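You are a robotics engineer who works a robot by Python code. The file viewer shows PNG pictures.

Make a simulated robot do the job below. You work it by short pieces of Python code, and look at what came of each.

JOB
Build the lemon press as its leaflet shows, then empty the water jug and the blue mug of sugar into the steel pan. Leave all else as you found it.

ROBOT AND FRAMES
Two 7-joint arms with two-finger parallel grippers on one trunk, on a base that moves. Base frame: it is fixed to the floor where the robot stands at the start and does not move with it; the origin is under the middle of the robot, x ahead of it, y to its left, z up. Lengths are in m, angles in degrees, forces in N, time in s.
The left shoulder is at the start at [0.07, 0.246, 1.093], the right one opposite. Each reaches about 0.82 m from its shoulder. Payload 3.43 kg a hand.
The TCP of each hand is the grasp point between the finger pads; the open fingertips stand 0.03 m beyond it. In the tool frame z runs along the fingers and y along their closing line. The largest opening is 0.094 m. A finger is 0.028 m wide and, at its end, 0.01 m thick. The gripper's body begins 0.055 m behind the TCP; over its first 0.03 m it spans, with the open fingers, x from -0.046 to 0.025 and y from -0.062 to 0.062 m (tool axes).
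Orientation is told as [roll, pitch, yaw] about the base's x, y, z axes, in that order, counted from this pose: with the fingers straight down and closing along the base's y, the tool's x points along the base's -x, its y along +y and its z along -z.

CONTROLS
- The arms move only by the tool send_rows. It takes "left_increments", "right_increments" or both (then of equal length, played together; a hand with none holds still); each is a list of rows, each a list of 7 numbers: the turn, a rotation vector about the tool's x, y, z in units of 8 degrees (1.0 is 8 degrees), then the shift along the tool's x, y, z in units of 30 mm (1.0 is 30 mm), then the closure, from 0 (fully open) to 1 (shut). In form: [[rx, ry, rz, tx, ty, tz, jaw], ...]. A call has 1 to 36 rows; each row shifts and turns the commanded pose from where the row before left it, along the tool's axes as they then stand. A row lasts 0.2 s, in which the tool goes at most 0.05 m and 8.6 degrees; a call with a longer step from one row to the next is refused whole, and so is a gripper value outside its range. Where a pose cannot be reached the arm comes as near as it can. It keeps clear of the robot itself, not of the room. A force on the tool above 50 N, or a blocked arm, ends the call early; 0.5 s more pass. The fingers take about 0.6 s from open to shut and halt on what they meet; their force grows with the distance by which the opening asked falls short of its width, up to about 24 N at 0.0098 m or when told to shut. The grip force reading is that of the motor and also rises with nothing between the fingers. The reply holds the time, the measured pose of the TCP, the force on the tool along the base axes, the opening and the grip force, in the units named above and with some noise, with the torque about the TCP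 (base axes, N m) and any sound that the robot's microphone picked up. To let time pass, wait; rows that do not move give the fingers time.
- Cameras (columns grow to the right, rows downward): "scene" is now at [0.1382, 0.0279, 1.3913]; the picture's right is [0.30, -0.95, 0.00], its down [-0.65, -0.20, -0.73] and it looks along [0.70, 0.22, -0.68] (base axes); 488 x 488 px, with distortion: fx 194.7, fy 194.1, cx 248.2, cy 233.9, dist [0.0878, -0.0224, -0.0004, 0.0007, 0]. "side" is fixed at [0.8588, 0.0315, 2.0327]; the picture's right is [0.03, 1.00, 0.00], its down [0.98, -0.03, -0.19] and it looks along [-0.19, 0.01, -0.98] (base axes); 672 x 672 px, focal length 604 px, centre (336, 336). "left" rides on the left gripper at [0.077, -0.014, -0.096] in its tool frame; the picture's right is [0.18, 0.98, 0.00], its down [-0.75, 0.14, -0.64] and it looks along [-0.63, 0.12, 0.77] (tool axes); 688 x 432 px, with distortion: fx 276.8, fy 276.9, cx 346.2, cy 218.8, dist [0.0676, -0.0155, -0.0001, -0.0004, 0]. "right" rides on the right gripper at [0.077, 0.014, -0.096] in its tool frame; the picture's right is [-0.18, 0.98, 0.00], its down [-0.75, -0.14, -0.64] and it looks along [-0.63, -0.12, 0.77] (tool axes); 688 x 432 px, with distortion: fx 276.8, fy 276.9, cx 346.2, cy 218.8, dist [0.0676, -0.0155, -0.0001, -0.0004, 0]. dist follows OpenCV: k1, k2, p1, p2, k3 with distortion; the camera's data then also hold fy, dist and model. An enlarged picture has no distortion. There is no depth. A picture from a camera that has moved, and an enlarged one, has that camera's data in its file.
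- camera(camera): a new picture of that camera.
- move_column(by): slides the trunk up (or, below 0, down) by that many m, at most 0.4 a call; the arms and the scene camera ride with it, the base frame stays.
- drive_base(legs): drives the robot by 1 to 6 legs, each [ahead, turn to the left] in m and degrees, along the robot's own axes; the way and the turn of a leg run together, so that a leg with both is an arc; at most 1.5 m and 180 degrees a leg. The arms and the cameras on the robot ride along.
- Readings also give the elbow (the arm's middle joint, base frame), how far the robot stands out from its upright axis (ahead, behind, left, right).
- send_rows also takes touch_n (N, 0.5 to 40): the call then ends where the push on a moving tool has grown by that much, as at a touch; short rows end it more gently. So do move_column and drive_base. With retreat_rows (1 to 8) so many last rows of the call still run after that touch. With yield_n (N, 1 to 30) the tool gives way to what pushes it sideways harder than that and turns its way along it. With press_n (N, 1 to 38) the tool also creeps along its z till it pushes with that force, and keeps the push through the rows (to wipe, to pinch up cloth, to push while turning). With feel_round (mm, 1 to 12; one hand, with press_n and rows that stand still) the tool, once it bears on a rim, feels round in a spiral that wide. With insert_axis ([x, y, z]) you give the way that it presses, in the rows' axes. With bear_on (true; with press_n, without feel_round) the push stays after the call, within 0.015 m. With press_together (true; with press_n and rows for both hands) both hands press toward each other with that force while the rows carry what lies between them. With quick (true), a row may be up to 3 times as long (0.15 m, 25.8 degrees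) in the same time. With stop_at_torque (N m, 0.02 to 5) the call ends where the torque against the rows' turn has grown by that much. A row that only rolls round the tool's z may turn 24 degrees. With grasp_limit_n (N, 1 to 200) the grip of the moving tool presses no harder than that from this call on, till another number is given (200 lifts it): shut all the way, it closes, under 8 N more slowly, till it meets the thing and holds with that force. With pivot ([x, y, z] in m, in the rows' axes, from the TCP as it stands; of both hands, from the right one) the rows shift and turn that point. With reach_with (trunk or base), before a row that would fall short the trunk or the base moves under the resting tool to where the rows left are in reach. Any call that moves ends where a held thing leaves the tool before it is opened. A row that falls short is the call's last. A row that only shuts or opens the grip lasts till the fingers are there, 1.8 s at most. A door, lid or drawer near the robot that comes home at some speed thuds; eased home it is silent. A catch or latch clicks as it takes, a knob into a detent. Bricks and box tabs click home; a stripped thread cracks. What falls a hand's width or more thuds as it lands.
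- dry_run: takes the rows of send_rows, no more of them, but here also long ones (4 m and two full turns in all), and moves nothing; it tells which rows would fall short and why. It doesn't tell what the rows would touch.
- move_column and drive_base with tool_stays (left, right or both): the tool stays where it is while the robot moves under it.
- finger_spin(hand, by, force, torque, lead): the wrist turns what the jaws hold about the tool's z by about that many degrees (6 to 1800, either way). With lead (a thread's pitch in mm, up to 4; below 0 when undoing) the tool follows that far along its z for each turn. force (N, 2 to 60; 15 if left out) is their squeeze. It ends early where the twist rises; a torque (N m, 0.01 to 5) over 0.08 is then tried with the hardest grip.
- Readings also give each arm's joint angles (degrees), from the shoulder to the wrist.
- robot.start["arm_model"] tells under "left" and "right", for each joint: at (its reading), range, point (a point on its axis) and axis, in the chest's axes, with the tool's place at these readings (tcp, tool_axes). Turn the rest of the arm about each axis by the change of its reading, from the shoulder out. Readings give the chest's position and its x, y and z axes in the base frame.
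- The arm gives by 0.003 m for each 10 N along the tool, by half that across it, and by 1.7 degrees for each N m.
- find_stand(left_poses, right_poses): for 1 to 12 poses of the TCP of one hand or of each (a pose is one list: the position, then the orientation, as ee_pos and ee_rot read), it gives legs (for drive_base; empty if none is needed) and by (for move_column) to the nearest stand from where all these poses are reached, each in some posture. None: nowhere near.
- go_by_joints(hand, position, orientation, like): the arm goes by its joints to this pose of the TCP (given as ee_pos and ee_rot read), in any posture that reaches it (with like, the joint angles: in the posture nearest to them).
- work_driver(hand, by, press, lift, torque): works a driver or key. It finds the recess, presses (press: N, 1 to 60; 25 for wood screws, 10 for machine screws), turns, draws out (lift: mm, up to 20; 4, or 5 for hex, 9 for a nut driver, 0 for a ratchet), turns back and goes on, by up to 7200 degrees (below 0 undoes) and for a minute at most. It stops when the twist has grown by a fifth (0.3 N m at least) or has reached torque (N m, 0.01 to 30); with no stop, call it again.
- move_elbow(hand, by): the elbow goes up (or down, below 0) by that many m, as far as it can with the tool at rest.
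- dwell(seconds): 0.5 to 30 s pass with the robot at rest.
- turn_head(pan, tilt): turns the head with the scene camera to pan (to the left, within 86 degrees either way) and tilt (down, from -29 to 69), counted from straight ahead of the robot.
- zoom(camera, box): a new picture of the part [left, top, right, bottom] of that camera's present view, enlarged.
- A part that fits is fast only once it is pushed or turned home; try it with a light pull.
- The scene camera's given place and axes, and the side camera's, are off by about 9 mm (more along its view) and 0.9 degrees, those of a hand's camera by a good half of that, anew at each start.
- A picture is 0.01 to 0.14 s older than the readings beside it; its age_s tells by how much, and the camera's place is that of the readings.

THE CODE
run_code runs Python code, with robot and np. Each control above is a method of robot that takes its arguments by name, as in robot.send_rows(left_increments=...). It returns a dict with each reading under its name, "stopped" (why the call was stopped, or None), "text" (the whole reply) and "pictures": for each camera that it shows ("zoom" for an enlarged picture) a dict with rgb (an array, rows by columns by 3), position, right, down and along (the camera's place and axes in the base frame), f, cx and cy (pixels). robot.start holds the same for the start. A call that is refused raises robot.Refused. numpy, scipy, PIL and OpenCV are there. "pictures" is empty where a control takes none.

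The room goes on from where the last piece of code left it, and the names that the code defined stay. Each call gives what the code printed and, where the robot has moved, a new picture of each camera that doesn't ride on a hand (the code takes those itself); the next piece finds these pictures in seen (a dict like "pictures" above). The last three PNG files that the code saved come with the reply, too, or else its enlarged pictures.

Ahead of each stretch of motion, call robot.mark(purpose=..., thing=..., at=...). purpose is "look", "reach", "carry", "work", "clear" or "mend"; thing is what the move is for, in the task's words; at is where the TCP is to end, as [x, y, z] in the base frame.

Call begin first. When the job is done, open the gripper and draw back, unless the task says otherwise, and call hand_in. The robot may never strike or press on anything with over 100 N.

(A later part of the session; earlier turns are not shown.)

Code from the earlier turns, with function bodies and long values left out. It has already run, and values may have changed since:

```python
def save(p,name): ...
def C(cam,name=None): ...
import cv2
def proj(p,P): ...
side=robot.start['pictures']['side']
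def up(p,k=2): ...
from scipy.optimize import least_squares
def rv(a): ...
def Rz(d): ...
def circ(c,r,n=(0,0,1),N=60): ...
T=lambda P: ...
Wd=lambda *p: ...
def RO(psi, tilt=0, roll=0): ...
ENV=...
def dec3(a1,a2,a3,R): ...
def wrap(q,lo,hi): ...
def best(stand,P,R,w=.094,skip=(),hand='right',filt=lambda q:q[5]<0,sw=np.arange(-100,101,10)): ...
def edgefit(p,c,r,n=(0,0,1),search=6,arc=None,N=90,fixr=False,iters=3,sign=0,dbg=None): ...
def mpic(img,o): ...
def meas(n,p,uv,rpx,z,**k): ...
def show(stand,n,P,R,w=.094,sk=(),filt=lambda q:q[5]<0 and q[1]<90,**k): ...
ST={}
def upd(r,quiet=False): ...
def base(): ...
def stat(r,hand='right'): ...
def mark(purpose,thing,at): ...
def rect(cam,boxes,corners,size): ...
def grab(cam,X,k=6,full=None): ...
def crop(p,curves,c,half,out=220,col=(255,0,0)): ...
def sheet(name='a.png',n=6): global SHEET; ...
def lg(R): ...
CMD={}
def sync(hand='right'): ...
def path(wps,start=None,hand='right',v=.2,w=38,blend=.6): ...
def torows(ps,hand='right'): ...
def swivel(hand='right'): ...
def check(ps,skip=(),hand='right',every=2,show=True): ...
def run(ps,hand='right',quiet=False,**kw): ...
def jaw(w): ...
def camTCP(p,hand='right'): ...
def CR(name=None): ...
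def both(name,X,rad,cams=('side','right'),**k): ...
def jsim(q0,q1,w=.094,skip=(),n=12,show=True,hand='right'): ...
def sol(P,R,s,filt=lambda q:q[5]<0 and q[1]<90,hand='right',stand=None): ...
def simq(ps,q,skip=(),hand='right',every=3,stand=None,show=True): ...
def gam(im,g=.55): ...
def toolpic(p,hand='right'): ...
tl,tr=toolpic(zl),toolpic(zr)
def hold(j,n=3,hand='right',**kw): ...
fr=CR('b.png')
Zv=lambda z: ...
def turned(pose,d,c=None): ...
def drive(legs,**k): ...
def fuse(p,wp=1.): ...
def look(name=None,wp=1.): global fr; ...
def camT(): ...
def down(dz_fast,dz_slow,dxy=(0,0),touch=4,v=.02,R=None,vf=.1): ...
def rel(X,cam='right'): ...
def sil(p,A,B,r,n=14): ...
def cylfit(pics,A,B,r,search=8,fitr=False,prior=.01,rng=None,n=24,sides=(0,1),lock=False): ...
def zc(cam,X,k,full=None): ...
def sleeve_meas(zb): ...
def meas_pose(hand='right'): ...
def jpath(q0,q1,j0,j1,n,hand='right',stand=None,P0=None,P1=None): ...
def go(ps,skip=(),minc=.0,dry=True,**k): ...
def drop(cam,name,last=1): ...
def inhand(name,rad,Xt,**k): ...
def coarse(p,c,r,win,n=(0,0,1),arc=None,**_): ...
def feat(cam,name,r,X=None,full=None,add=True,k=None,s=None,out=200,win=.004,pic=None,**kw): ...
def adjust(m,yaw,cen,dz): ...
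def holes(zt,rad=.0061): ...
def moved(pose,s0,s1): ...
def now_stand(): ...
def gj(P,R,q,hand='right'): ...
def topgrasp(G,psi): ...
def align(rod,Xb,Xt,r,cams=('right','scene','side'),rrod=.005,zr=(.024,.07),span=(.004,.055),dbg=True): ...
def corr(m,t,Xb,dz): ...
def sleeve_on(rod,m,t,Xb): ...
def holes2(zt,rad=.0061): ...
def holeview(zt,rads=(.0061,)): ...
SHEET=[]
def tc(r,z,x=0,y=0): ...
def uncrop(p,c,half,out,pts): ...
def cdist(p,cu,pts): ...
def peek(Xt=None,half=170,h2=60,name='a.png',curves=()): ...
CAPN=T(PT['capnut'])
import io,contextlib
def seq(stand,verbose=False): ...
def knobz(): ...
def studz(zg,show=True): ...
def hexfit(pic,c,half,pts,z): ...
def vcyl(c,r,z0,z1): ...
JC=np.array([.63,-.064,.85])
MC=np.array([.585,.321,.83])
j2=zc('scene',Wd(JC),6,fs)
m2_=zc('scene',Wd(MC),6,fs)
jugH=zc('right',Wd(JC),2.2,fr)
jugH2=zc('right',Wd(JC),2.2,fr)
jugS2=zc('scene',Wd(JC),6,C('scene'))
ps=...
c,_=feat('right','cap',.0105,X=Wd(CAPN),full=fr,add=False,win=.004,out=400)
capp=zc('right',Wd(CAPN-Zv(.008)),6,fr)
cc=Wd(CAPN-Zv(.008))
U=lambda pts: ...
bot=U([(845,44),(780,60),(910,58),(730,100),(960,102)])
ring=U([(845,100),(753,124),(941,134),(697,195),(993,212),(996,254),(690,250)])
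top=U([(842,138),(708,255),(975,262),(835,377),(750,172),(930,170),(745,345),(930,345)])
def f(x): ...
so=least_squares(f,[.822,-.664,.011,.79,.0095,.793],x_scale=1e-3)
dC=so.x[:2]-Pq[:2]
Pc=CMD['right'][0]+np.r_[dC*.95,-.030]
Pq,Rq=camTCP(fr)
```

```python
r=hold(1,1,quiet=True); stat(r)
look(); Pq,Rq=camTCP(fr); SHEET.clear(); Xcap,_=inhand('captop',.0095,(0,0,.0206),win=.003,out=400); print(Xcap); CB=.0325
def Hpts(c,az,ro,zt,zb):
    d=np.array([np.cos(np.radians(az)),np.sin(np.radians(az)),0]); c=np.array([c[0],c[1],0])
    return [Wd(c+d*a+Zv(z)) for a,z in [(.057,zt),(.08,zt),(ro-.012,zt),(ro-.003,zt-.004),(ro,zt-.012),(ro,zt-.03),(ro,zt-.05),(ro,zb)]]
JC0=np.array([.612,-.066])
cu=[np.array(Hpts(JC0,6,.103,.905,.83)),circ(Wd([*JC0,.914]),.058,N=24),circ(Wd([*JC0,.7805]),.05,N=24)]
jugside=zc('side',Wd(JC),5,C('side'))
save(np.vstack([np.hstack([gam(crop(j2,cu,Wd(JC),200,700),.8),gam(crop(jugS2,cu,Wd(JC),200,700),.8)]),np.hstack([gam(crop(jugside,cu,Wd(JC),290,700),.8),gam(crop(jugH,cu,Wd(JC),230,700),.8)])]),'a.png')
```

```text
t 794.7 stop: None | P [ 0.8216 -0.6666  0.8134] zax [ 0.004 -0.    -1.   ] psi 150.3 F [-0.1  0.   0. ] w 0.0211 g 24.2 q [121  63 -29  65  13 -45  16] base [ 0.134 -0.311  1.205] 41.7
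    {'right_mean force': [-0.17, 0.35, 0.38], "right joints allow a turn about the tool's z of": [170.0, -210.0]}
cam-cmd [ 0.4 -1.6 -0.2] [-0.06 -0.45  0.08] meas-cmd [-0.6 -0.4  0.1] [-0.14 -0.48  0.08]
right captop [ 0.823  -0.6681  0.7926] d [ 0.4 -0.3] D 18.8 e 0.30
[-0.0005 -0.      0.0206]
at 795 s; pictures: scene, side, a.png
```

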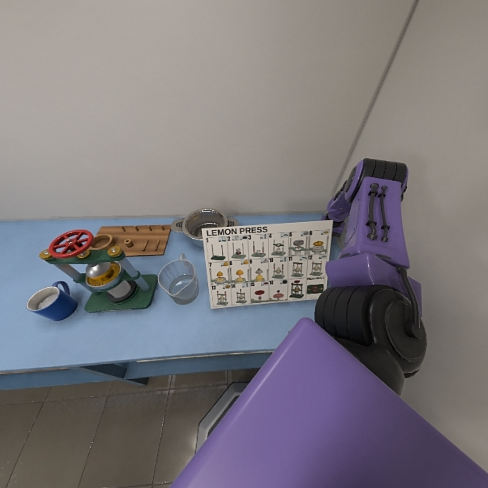

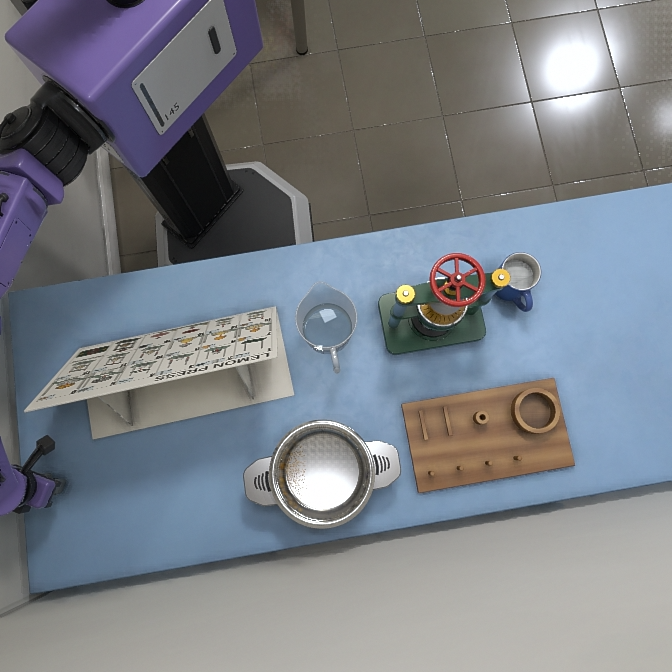

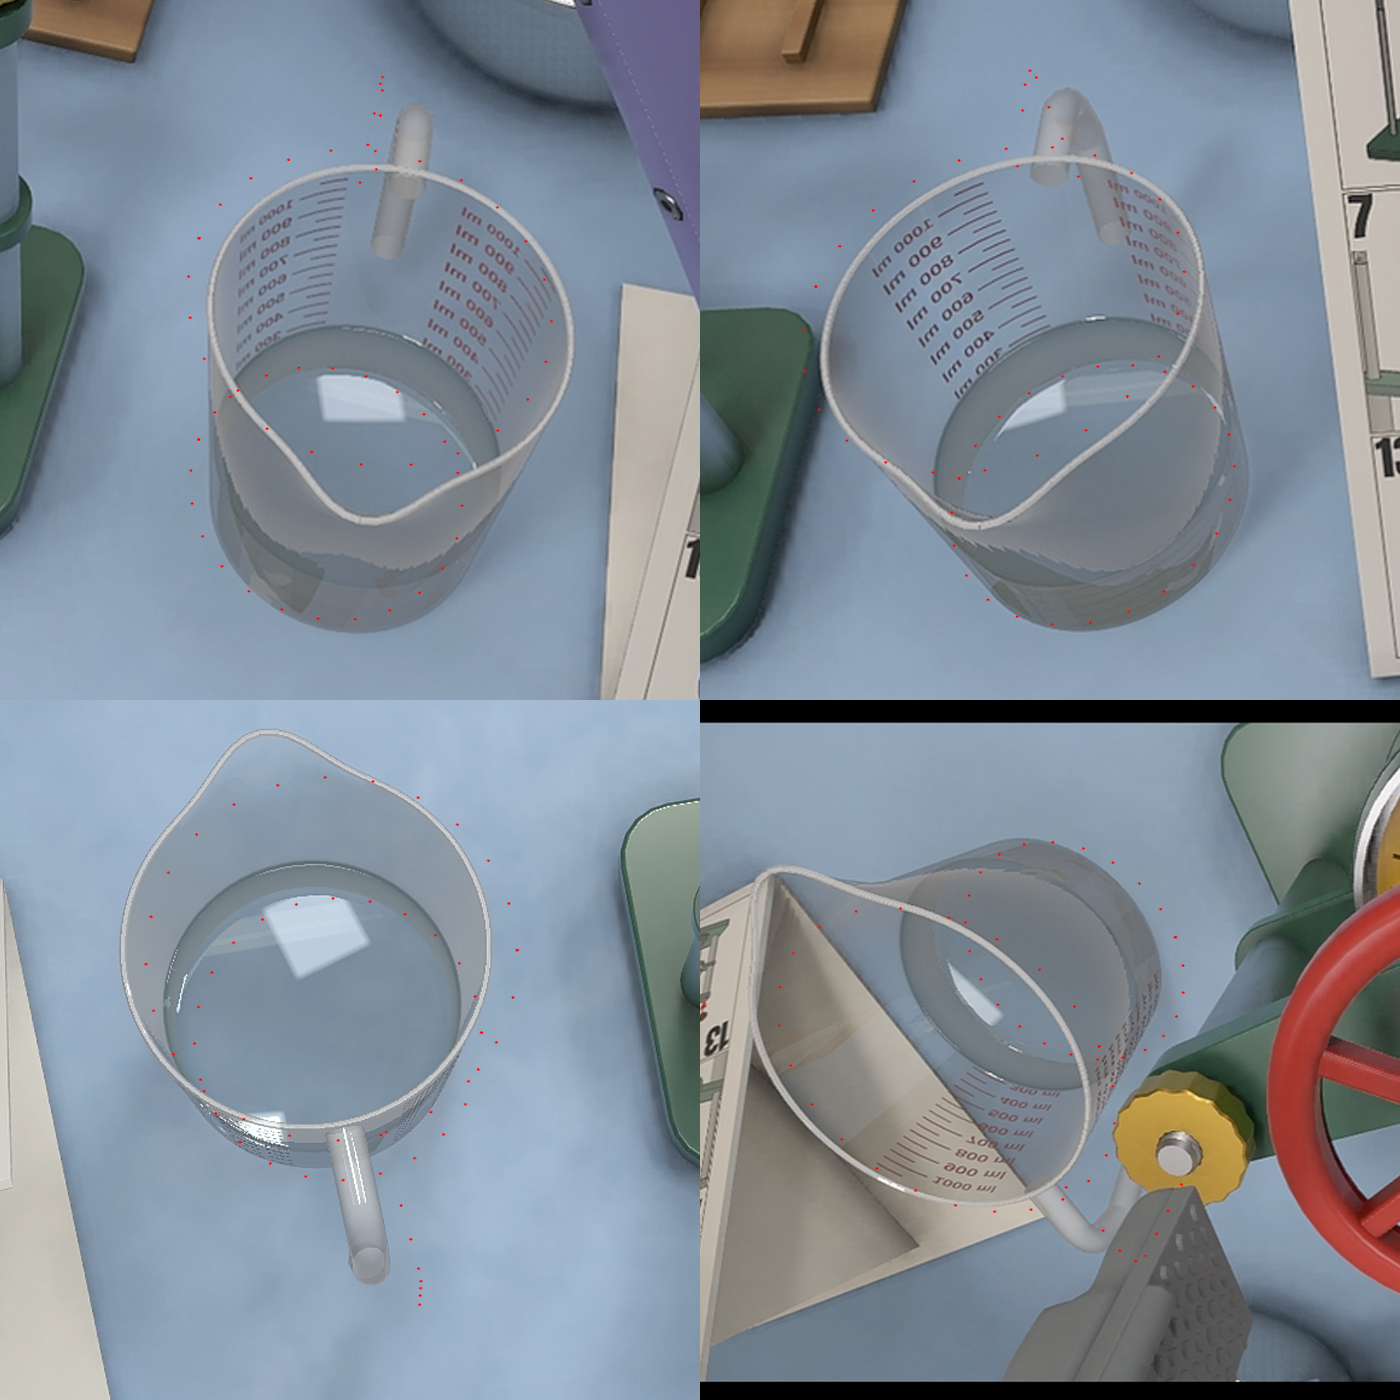

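```python
cj=Wd(JC); V=[(j2,200),(jugS2,200),(jugside,290),(jugH,230)]
def tri_(obs):
    def f(x): return np.concatenate([proj(V[i][0],Wd(x))[0]-uncrop(V[i][0],cj,V[i][1],700,[pt])[0] for i,pt in obs])
    so=least_squares(f,JC,x_scale=1e-3); return so.x,so.fun.round(1)
print('root',tri_([(0,(410,187)),(1,(350,175)),(2,(343,430))]))
print('end',tri_([(0,(388,240)),(1,(413,228)),(2,(369,565))]))
print('spout',tri_([(0,(363,521)),(1,(278,525)),(2,(266,32)),(3,(68,172))]))
rim=[(0,[(212,300),(260,200),(370,168),(480,195),(560,290),(565,375),(520,445),(235,385)]),(1,[(125,355),(170,250),(270,180),(360,159),(460,190),(503,290),(470,375),(150,440)]),(2,[(122,260),(160,350),(300,428),(420,385),(488,250),(455,140),(140,170)]),(3,[(55,330),(110,430),(200,485),(290,502),(385,440),(370,330),(300,250)])]
def f(x): return np.concatenate([cdist(V[i][0],circ(Wd(x[:3]),x[3]),uncrop(V[i][0],cj,V[i][1],700,pts)) for i,pts in rim])
so=least_squares(f,[.607,-.074,.914,.058],x_scale=1e-3); print('rim',so.x,np.abs(so.fun).max().round(1)); JR=so.x.copy()
bot=[(0,[(215,530),(270,600),(360,632),(440,600)]),(1,[(300,598),(380,631),(480,595),(540,520)]),(2,[(310,468),(250,455),(380,450)]),(3,[(330,139),(410,170),(458,250)])]
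def f(x): return np.concatenate([cdist(V[i][0],circ(Wd([x[0],x[1],.7805]),x[2]),uncrop(V[i][0],cj,V[i][1],700,pts)) for i,pts in bot])
so=least_squares(f,[.607,-.074,.05],x_scale=1e-3); print('bottom',so.x,so.fun.round(1))
wl=[(0,[(260,352),(360,325),(450,360),(495,430)]),(1,[(236,470),(290,365),(400,318),(480,350)]),(2,[(165,310),(210,200),(320,163),(430,220),(460,310)])]
def f(x): return np.concatenate([cdist(V[i][0],circ(Wd([JR[0],JR[1],x[0]]),x[1]),uncrop(V[i][0],cj,V[i][1],700,pts)) for i,pts in wl])
so=least_squares(f,[.81,.05],x_scale=1e-3); print('water',so.x,so.fun.round(1))
now_=C('side'); a=side['rgb'][270:390,270:390]; b=now_['rgb'][270:390,270:390]
save(np.hstack([up(a,4),up(b,4)]),'a.png')
```

```text
root (array([ 0.6651, -0.0716,  0.9041]), array([-1.5, -0.4,  0.4, -0.1, -0.7, -0. ]))
end (array([ 0.6975, -0.0693,  0.8205]), array([-1.4,  0.2,  0.8, -0.7, -0.3, -0.2]))
spout (array([ 0.5364, -0.0755,  0.915 ]), array([-3.4, -1.5,  0.2,  0.5, -3.6, -1.4,  1.5,  0.9]))
rim [ 0.607  -0.0732  0.9141  0.0574] 2.9
bottom [ 0.6081 -0.0732  0.0486] [ 0.1 -2.   0.3 -0.1  0.2  0.3 -1.7 -0.7  0.1  1.9 -1.6  1.5  2.1 -1. ]
water [0.8252 0.049 ] [-0.   0.4  2.7  2.1 -0.2  0.5  0.2 -6.4  1.4  0.7 -2.5 -0.8  2. ]
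at 795 s; pictures: a.png
```

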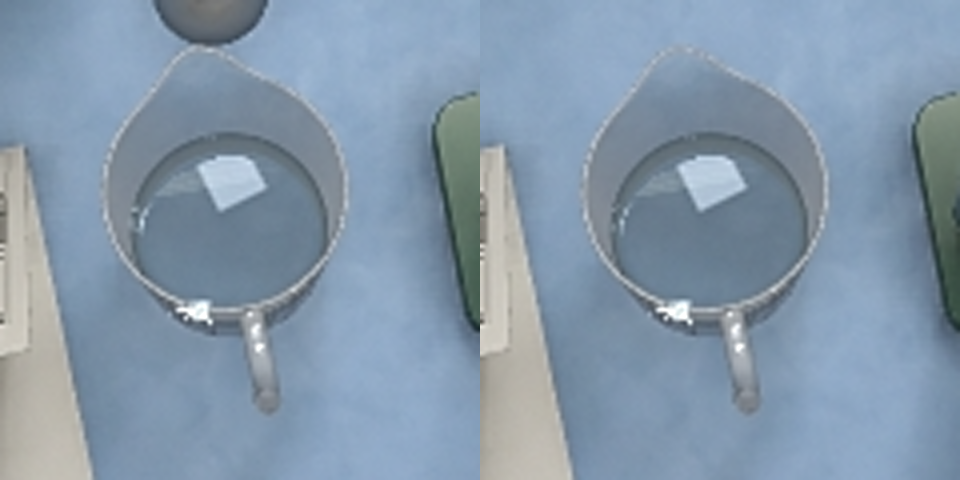

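```python
TZ=.7805; PAN=np.array([.892,-.131,.865])
JO=np.array([.6072,-.0732,TZ]); JAZ=182.3; JSP=np.array([.0707,0,.1340])
def Rj(az,t): return Rz(az)@rv([0,np.radians(t),0])      # body frame: x = pouring side, z = up
def rings(spec,n=16):
    a=np.linspace(0,2*np.pi,n,endpoint=False); return np.vstack([np.c_[r*np.cos(a),r*np.sin(a),np.full(n,z)] for r,z in spec])
JPTS=np.vstack([rings([(.049,0),(.052,.045),(.055,.09),(.0585,.134)]),JSP,[[-.097,0,.04]]])
class Held:
    def __init__(s,O,R,P,Rt,pts,lip): s.g=R.T@(P-O); s.Rg=R.T@Rt; s.pts=pts; s.lip=lip
    def tool(s,O,R): return O+R@s.g,R@s.Rg
    def bylip(s,L,R): return s.tool(np.array(L)-R@s.lip,R)
    def body(s,P,Rt): R=Rt@s.Rg.T; return P-R@s.g,R
    def clear(s,ps,skip=()):
        w=(9,)
        for i,(P,Rt,_) in enumerate(ps):
            O,R=s.body(P,Rt); X=O+s.pts@R.T
            for n,g in ENV.items():
                if n not in skip: w=min(w,(round(float(g(X).min()),3),n,i))
        return w
def dirv(a): return np.array([np.cos(np.radians(a)),np.sin(np.radians(a)),0])
def jugplan(psi,paz,gz=.872,gr=.089):
    R0=Rj(JAZ,0); G=JO+R0@[-gr,0,0]; G[2]=gz; H=Held(JO,R0,G,RO(psi),JPTS,JSP); d=dirv(paz)
    dy=(paz-JAZ+180)%360-180
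    w=[(*H.tool(JO+Zv(.02),R0),None,.05),(*H.tool(JO+Zv(.11)+[.02,.01,0],R0),None,.12)]
    Lp=lambda back,z:np.r_[(PAN-d*back)[:2],z]
    Pe,Re=H.bylip(Lp(.05,1.03),Rj(paz,5)); Oe,_=H.body(Pe,Re); Om=(JO+Zv(.11)+Oe)/2+[.02,0,0]
    w+=[(*H.tool(Om,Rj(JAZ+dy*.45,0)),None,.12),(Pe,Re,None,.12)]
    pour=[(*H.bylip(Lp(b,z),Rj(paz,t)),None) for t,b,z in [(25,.045,1.0),(48,.04,.955),(60,.035,.93),(72,.03,.905),(85,.025,.89),(100,.02,.89),(112,.02,.895)]]
    return H,G,w,pour
def quiet_sim(ps,q,skip,stand):
    b=io.StringIO()
    with contextlib.redirect_stdout(b): q=simq(ps,q,skip=skip,stand=stand,show=False)
    return q,b.getvalue().strip()
for stand in [(.134,-.31,70,1.204),(.134,-.2,75,1.204),(.134,-.13,60,1.204),(.134,-.13,90,1.204),(.134,-.03,60,1.204)]:
    print(stand)
    for psi,paz in [(182.3,270),(182.3,90),(362.3,90),(182.3,120),(182.3,240)]:
        H,G,w,pour=jugplan(psi,paz)
        qs=sol(G+Zv(.15),RO(psi),-15,stand=stand)
        if qs is None: print('  none',psi); continue
        ps=path([(G,None,None)],start=(G+Zv(.15),RO(psi),.8)); q,t0=quiet_sim(ps,qs,('jug','table'),stand)
        ps=path(w+pour,start=ps[-1]); q2_,t1=quiet_sim(ps,q,('jug','table'),stand)
        print('  ',psi,paz,t0[6:36],'|',t1[6:],q2_.round().astype(int),H.clear(ps,('jug','table')))
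```

```text
(0.134, -0.31, 70, 1.204)
   182.3 270 (0.041, 'leaf', 'hand', 2) row | (-0.034, 'leaf', 'fore', 35) rows 36 maxerr 0.082 maxdq 13 [  43   60   82    3  117 -128  -68] (0.013, 'pan', 24)
   182.3 90 (0.041, 'leaf', 'hand', 2) row | (0.023, 'leaf', 'fore', 35) rows 39 maxerr 0.034 maxdq 38 [  68   20  -87   20   70 -163  171] (-0.002, 'leaf', 11)
   362.3 90 (0.041, 'leaf', 'hand', 2) row | (0.024, 'leaf', 'fore', 35) rows 39 maxerr 0.034 maxdq 24 [  67   20  -91   20   73 -163  -10] (-0.002, 'leaf', 11)
   182.3 120 (0.041, 'leaf', 'hand', 2) row | (0.01, 'wallB', 'hand', 23) rows 39 maxerr 0.000 maxdq 8 [ 66  -1 -89  54  24 -99 140] (0.003, 'leaf', 11)
   182.3 240 (0.041, 'leaf', 'hand', 2) row | (0.01, 'wallB', 'hand', 20) rows 36 maxerr 0.061 maxdq 84 [ 169   71  -53   94  141 -101 -142] (0.018, 'pan', 23)
(0.134, -0.2, 75, 1.204)
   182.3 270 (0.041, 'leaf', 'hand', 2) row | (0.042, 'leaf', 'wrist', 0) rows 36 maxerr 0.000 maxdq 19 [ 169   77  -79   65  159 -153  -75] (0.013, 'pan', 24)
   182.3 90 (0.041, 'leaf', 'hand', 2) row | (0.007, 'nutR', 'fore', 37) rows 39 maxerr 0.000 maxdq 9 [  67   21  -77   46   36 -124  148] (-0.002, 'leaf', 11)
   362.3 90 (0.041, 'leaf', 'hand', 2) row | (0.01, 'nutR', 'fore', 38) rows 39 maxerr 0.000 maxdq 9 [  69   21  -74   46   32 -124  -30] (-0.002, 'leaf', 11)
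   182.3 120 (0.041, 'leaf', 'hand', 2) row | (-0.019, 'bar', 'fore', 36) rows 39 maxerr 0.000 maxdq 8 [ 52  -2 -94  81  30 -71 128] (0.003, 'leaf', 11)
   182.3 240 (0.041, 'leaf', 'hand', 2) row | (0.01, 'wallB', 'hand', 20) rows 36 maxerr 0.009 maxdq 33 [ 169   66  -80   92  163 -131 -111] (0.018, 'pan', 23)
(0.134, -0.13, 60, 1.204)
   182.3 270 (0.041, 'leaf', 'hand', 2) row | (0.042, 'leaf', 'fore', 35) rows 36 maxerr 0.000 maxdq 21 [ 169   83  -52   62  114 -126  -91] (0.013, 'pan', 24)
   182.3 90 (0.041, 'leaf', 'hand', 2) row | (0.011, 'nutR', 'fore', 37) rows 39 maxerr 0.000 maxdq 9 [  68   10  -83   43   36 -125  149] (-0.002, 'leaf', 11)
  none 362.3
   182.3 120 (0.041, 'leaf', 'hand', 2) row | (-0.021, 'bar', 'fore', 36) rows 39 maxerr 0.000 maxdq 9 [  52  -12 -101   79   27  -71  129] (0.003, 'leaf', 11)
   182.3 240 (0.041, 'leaf', 'hand', 2) row | (-0.048, 'leaf', 'fore', 33) rows 36 maxerr 0.128 maxdq 19 [  32   60   83    3  129 -120  -82] (0.018, 'pan', 23)
(0.134, -0.13, 90, 1.204)
   182.3 270 (0.041, 'leaf', 'hand', 2) row | (0.042, 'leaf', 'wrist', 0) rows 36 maxerr 0.176 maxdq 21 [ 169   67 -109   82  163 -147  -83] (0.013, 'pan', 24)
   182.3 90 (0.041, 'leaf', 'hand', 2) row | (-0.046, 'wheel', 'fore', 37) rows 39 maxerr 0.000 maxdq 10 [ 64  39 -62  62  16 -97 144] (-0.002, 'leaf', 11)
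   362.3 90 (0.041, 'leaf', 'hand', 2) row | (0.032, 'leaf', 'hand', 9) rows 39 maxerr 0.308 maxdq 71 [ 99  58 -43  62  78 119  94] (-0.002, 'leaf', 11)
   182.3 120 (0.041, 'leaf', 'hand', 2) row | (-0.046, 'bar', 'fore', 35) rows 39 maxerr 0.027 maxdq 52 [ 40  14 -78  91  34 -52 122] (0.003, 'leaf', 11)
   182.3 240 (0.041, 'leaf', 'hand', 2) row | (0.01, 'wallB', 'hand', 20) rows 36 maxerr 0.157 maxdq 16 [ 169   57 -111   97  163 -126  -97] (0.018, 'pan', 23)
(0.134, -0.03, 60, 1.204)
   182.3 270 (0.041, 'leaf', 'hand', 2) row | (0.034, 'leaf', 'fore', 35) rows 36 maxerr 0.000 maxdq 16 [ 169   86  -65   48  145 -156  -61] (0.013, 'pan', 24)
   182.3 90 (0.041, 'leaf', 'hand', 2) row | (-0.039, 'wheel', 'upper', 35) rows 39 maxerr 0.000 maxdq 8 [  62    9  -87   60   32 -101  137] (-0.002, 'leaf', 11)
  none 362.3
   182.3 120 (0.041, 'leaf', 'hand', 2) row | (-0.048, 'slR', 'fore', 38) rows 39 maxerr 0.000 maxdq 15 [  43   -8 -103   89   34  -56  122] (0.003, 'leaf', 11)
   182.3 240 (0.041, 'leaf', 'hand', 2) row | (0.01, 'wallB', 'hand', 20) rows 36 maxerr 0.000 maxdq 27 [ 169   70  -76   82  153 -134 -102] (0.018, 'pan', 23)
at 795 s; pictures: none, as the robot has not moved
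```

```python
fl=C('left'); s_=robot.zoom(camera='left',box=[150,120,330,300])['pictures']['zoom']['rgb']; s2_=robot.zoom(camera='left',box=[400,120,580,300])['pictures']['zoom']['rgb']
h=min(s_.shape[0],s2_.shape[0])
save(np.vstack([np.hstack([gam(tl['rgb'],.6),gam(tr['rgb'],.6)])]),'a.png'); save(np.hstack([gam(s_[:h],.6),gam(s2_[:h],.6)]),'b.png')
```

```text
at 795 s; pictures: a.png, b.png
```

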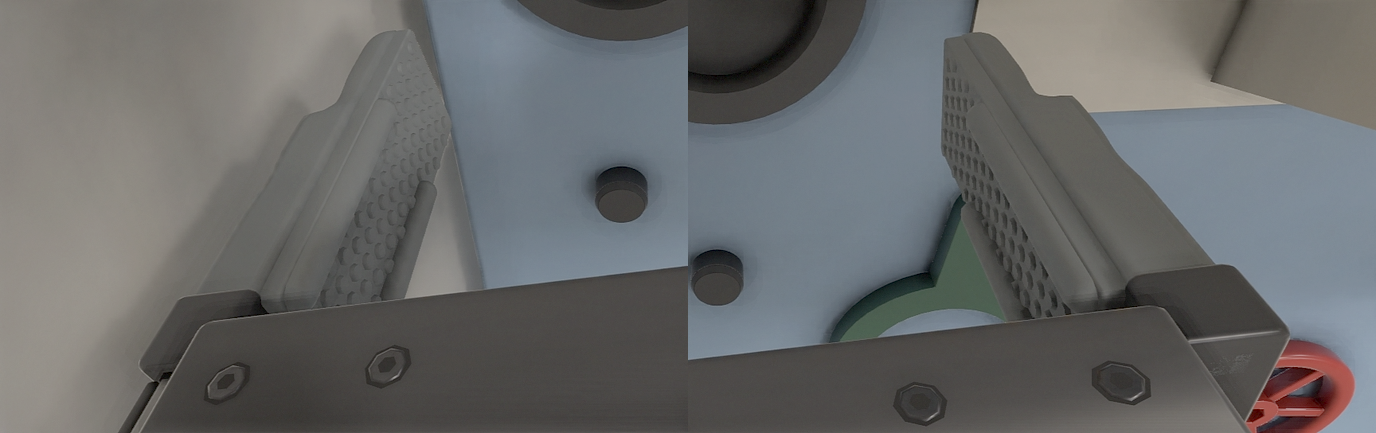

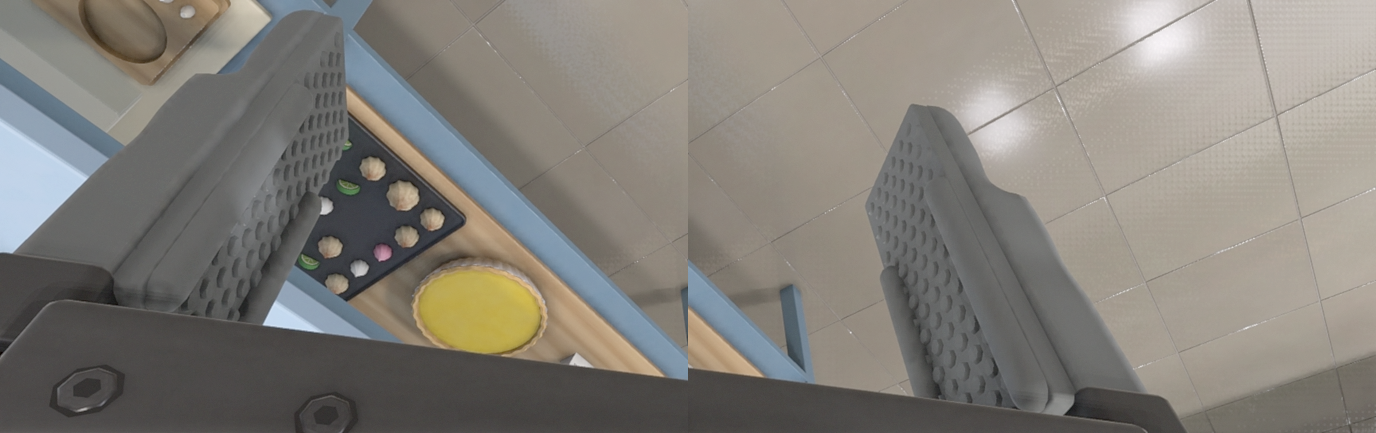

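```python
def jugplan(paz,th=42,zc_=.862,psi=JAZ):
    R0=Rj(JAZ,0); Cx=JO+R0@[-.0935,0,0]; Cx[2]=zc_; Rt=RO(psi,th); G=Cx+Rt[:,2]*.014; H=Held(JO,R0,G,Rt,JPTS,JSP); d=dirv(paz)
    dy=(paz-JAZ+180)%360-180
    w=[(*H.tool(JO+Zv(.02),R0),None,.05),(*H.tool(JO+Zv(.11)+[.03,.015,0],R0),None,.12)]
    Lp=lambda back,z:np.r_[(PAN-d*back)[:2],z]
    Pe,Re=H.bylip(Lp(.05,1.03),Rj(paz,5)); Oe,_=H.body(Pe,Re); Om=(JO+Zv(.11)+Oe)/2+[.03,.03 if dy<0 else 0,0]
    w+=[(*H.tool(Om,Rj(JAZ+dy*.35,0)),None,.12),(Pe,Re,None,.12)]
    pour=[(*H.bylip(Lp(b,z),Rj(paz,t)),None) for t,b,z in [(25,.045,1.0),(48,.04,.955),(60,.035,.93),(72,.03,.905),(85,.025,.89),(100,.02,.89),(110,.02,.895)]]
    return H,G,Rt,w,pour
for stand in [(.134,-.31,75,1.204),(.134,-.2,75,1.204),(.134,-.2,90,1.204),(.134,-.13,60,1.204),(.134,-.13,90,1.204),(.134,-.03,60,1.204),(.134,-.03,90,1.204),(.134,.05,60,1.204)]:
    print(stand)
    for paz in (270,255,90,105):
        H,G,Rt,w,pour=jugplan(paz)
        qs=sol(G+Zv(.15),Rt,-15,stand=stand)
        if qs is None: print('  none'); break
        ps=path([(G,None,None)],start=(G+Zv(.15),Rt,.8)); q,t0=quiet_sim(ps,qs,('jug','table'),stand)
        ps=path(w+pour,start=ps[-1]); q2_,t1=quiet_sim(ps,q,('jug','table'),stand)
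        print('  ',paz,t0[6:32],q.round().astype(int),'|',t1[6:],q2_.round().astype(int),H.clear(ps,('jug','table')))
```

```text
(0.134, -0.31, 75, 1.204)
   270 (0.023, 'pan', 'hand', 6)  [107  32 -27  74  64 -92  33] | (-0.004, 'wallB', 'fore', 34) rows 37 maxerr 0.122 maxdq 30 [  70   71   25    3  101 -115  -59] (0.013, 'pan', 26)
   255 (0.023, 'pan', 'hand', 6)  [107  32 -27  74  64 -92  33] | (-0.004, 'wallB', 'fore', 33) rows 36 maxerr 0.174 maxdq 30 [  69   71   31    3   90 -100  -61] (0.013, 'pan', 25)
   90 (0.023, 'pan', 'hand', 6)  [107  32 -27  74  64 -92  33] | (0.024, 'pan', 'hand', 0) rows 39 maxerr 0.000 maxdq 8 [  87   19  -78   43   60 -122  146] (0.011, 'leaf', 12)
   105 (0.023, 'pan', 'hand', 6)  [107  32 -27  74  64 -92  33] | (0.007, 'wallB', 'wrist', 17) rows 39 maxerr 0.000 maxdq 7 [ 82   7 -88  61  57 -96 120] (0.013, 'pan', 28)
(0.134, -0.2, 75, 1.204)
   270 (0.023, 'pan', 'hand', 6)  [118  43 -34  87  50 -82  20] | (-0.009, 'wallB', 'fore', 32) rows 37 maxerr 0.103 maxdq 26 [  43   81   39    3  122 -131  -54] (0.013, 'pan', 26)
   255 (0.023, 'pan', 'hand', 6)  [118  43 -34  87  50 -82  20] | (-0.009, 'wallB', 'fore', 31) rows 36 maxerr 0.127 maxdq 35 [  37   81   48    3  112 -116  -59] (0.013, 'pan', 25)
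   90 (0.023, 'pan', 'hand', 6)  [118  43 -34  87  50 -82  20] | (0.024, 'pan', 'hand', 0) rows 39 maxerr 0.000 maxdq 7 [ 82  15 -86  68  57 -96 121] (0.011, 'leaf', 12)
   105 (0.023, 'pan', 'hand', 6)  [118  43 -34  87  50 -82  20] | (-0.01, 'wallB', 'fore', 31) rows 39 maxerr 0.104 maxdq 24 [  76   49 -127    3  119 -131  147] (0.013, 'pan', 28)
(0.134, -0.2, 90, 1.204)
   270 (0.023, 'pan', 'hand', 6)  [145  63 -61  88  37 -79  19] | (0.024, 'pan', 'hand', 0) rows 37 maxerr 0.000 maxdq 16 [ 169   64 -113   73  137 -131  -90] (0.013, 'pan', 26)
   255 (0.023, 'pan', 'hand', 6)  [145  63 -61  88  37 -79  19] | (-0.0, 'wallB', 'fore', 29) rows 36 maxerr 0.108 maxdq 47 [ 112  110   32    3   56 -121  -57] (0.013, 'pan', 25)
   90 (0.023, 'pan', 'hand', 6)  [145  63 -61  88  37 -79  19] | (-0.012, 'wheel', 'upper', 37) rows 39 maxerr 0.000 maxdq 31 [ 66  33 -90  73  76 -94 107] (0.011, 'leaf', 12)
   105 (0.023, 'pan', 'hand', 6)  [145  63 -61  88  37 -79  19] | (-0.0, 'wallB', 'fore', 32) rows 39 maxerr 0.108 maxdq 47 [  67   70  -40    3   36 -121  140] (0.013, 'pan', 28)
(0.134, -0.13, 60, 1.204)
   270 (0.023, 'pan', 'hand', 6)  [112  29 -28  85  52 -84  20] | (0.024, 'pan', 'hand', 0) rows 37 maxerr 0.040 maxdq 23 [ 169   57  -58   78   79  -87 -104] (0.013, 'pan', 26)
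   255 (0.023, 'pan', 'hand', 6)  [112  29 -28  85  52 -84  20] | (-0.001, 'wallB', 'fore', 30) rows 36 maxerr 0.120 maxdq 34 [  71   69   22    3  103 -115  -59] (0.013, 'pan', 25)
   90 (0.023, 'pan', 'hand', 6)  [112  29 -28  85  52 -84  20] | (0.024, 'pan', 'hand', 0) rows 39 maxerr 0.000 maxdq 7 [ 84   2 -85  66  53 -96 122] (0.011, 'leaf', 12)
   105 (0.023, 'pan', 'hand', 6)  [112  29 -28  85  52 -84  20] | (-0.003, 'wallB', 'fore', 31) rows 39 maxerr 0.098 maxdq 16 [  81   35  -60    3   44 -128  146] (0.013, 'pan', 28)
(0.134, -0.13, 90, 1.204)
   270 (0.023, 'pan', 'hand', 6)  [160  67 -79  89  32 -78  12] | (0.024, 'pan', 'hand', 0) rows 37 maxerr 0.008 maxdq 20 [ 169   72 -127   67  163 -154  -73] (0.013, 'pan', 26)
   255 (0.023, 'pan', 'hand', 6)  [160  67 -79  89  32 -78  12] | (0.012, 'wallB', 'wrist', 15) rows 36 maxerr 0.017 maxdq 51 [ 169   67 -125   77  152 -134  -86] (0.013, 'pan', 25)
   90 (0.023, 'pan', 'hand', 6)  [160  67 -79  89  32 -78  12] | (0.001, 'wallB', 'fore', 34) rows 39 maxerr 0.116 maxdq 79 [ 169   94  -13    3  -86 -124  140] (0.011, 'leaf', 12)
   105 (0.023, 'pan', 'hand', 6)  [160  67 -79  89  32 -78  12] | (0.0, 'wallB', 'fore', 34) rows 39 maxerr 0.145 maxdq 89 [ 169   94   -9    3  -99 -108  124] (0.013, 'pan', 28)
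(0.134, -0.03, 60, 1.204)
   270 (0.023, 'pan', 'hand', 6)  [119  41 -34  90  39 -79  12] | (0.024, 'pan', 'hand', 0) rows 37 maxerr 0.000 maxdq 18 [ 169   60  -72   69   91 -107  -98] (0.013, 'pan', 26)
   255 (0.023, 'pan', 'hand', 6)  [119  41 -34  90  39 -79  12] | (-0.002, 'wallB', 'fore', 28) rows 36 maxerr 0.102 maxdq 28 [  54   79   34    3  113 -127  -56] (0.013, 'pan', 25)
   90 (0.023, 'pan', 'hand', 6)  [119  41 -34  90  39 -79  12] | (-0.036, 'wheel', 'upper', 38) rows 39 maxerr 0.000 maxdq 12 [  68    7 -100   77   75  -89  102] (0.011, 'leaf', 12)
   105 (0.023, 'pan', 'hand', 6)  [119  41 -34  90  39 -79  12] | (-0.002, 'wallB', 'fore', 33) rows 39 maxerr 0.116 maxdq 29 [  78   45  -87    3   66 -117  136] (0.013, 'pan', 28)
(0.134, -0.03, 90, 1.204)
  none
(0.134, 0.05, 60, 1.204)
   270 (0.023, 'pan', 'hand', 6)  [127  52 -41  89  27 -77   9] | (0.024, 'pan', 'hand', 0) rows 37 maxerr 0.000 maxdq 17 [ 169   67  -83   55  105 -126  -88] (0.013, 'pan', 26)
   255 (0.023, 'pan', 'hand', 6)  [127  52 -41  89  27 -77   9] | (-0.002, 'wallB', 'fore', 26) rows 36 maxerr 0.086 maxdq 23 [  15   84   64    3  127 -135  -54] (0.013, 'pan', 25)
   90 (0.023, 'pan', 'hand', 6)  [127  52 -41  89  27 -77   9] | (0.008, 'wallB', 'fore', 38) rows 39 maxerr 0.188 maxdq 78 [ -65  118  146    3    2 -124  125] (0.011, 'leaf', 12)
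   105 (0.023, 'pan', 'hand', 6)  [127  52 -41  89  27 -77   9] | (0.007, 'wallB', 'wrist', 17) rows 39 maxerr 0.086 maxdq 51 [-38 146 133  92 -58 -70 155] (0.013, 'pan', 28)
at 795 s; pictures: none, as the robot has not moved
```

```python
SHEET.clear(); fsd=C('side'); fs=C('scene')
for z in (.874,.878,.882):
    a,ra=feat('side','mug',.037,X=Wd([.573,.321,z]),full=fsd,add=False,win=.004,out=250,arc=[(-60,250)])
    b,rb,e=edgefit(m2_,Wd([.573,.321,z]),.037,search=9); print('   sceneA',T(b),rb,e)
c,rc=feat('side','pan',.103,X=Wd(PAN),full=fsd,add=False,win=.004,out=500)
SHEET[:]=[cv2.resize(x,(400,400)) for x in SHEET[1::2]]
pm=zc('side',Wd(MC),6,fsd); SHEET.append(gam(crop(pm,[],Wd(MC),250,400),.8)); sheet('a.png')
```

```text
side mug [0.5724 0.3229 0.874 ] d [-0.6  1.9] D 74.2 e 0.48
   sceneA [0.5726 0.3238 0.874 ] 0.038281832808109165 0.22374616029995648
side mug [0.5734 0.3215 0.878 ] d [0.4 0.5] D 74.0 e 0.47
   sceneA [0.5705 0.3213 0.878 ] 0.0380327517348864 0.22374663307082618
side mug [0.5743 0.3201 0.882 ] d [ 1.3 -0.9] D 73.7 e 0.42
   sceneA [0.5684 0.3188 0.882 ] 0.037780566108687796 0.2224309644807833
side pan [ 0.8939 -0.1344  0.865 ] d [ 1.9 -3.4] D 205.6 e 0.51
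at 795 s; pictures: a.png
```

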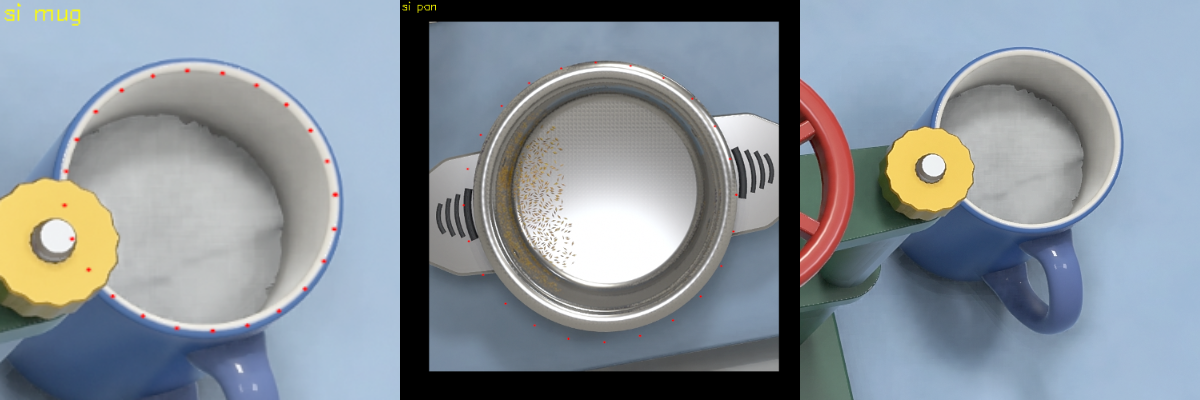

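```python
pp1=zc('side',Wd(PAN),3.5,fsd); pp2=zc('scene',Wd(PAN),6,fs); cpn=Wd(PAN)
save(np.hstack([gam(crop(pp1,[circ(cpn,.1,N=36)],cpn,250,700),.8),gam(crop(pp2,[circ(cpn,.1,N=36)],cpn,200,700),.8)]),'a.png')
o=cylfit([m2_,pm],Wd([.5726,.323,.80]),Wd([.5726,.323,.865]),.040,search=8,fitr=True); print(T(o[0]),T(o[1]),o[2:])
cu=sil(m2_,o[0],o[1],o[2],8)+[circ(Wd([.5726,.323,.875]),.040,N=30),circ(Wd([.5726,.323,.7805]),.040,N=30),circ(Wd([.5726,.323,.845]),.036,N=30)]
save(np.hstack([gam(crop(m2_,cu,Wd(MC),150,600),.8),gam(crop(pm,cu[2:],Wd(MC),250,600),.8)]),'b.png')
```

```text
[0.5718 0.3221 0.8   ] [0.5714 0.3239 0.865 ] (np.float64(0.0385256761836918), 0.4528256504563274, 82)
at 795 s; pictures: a.png, b.png
```

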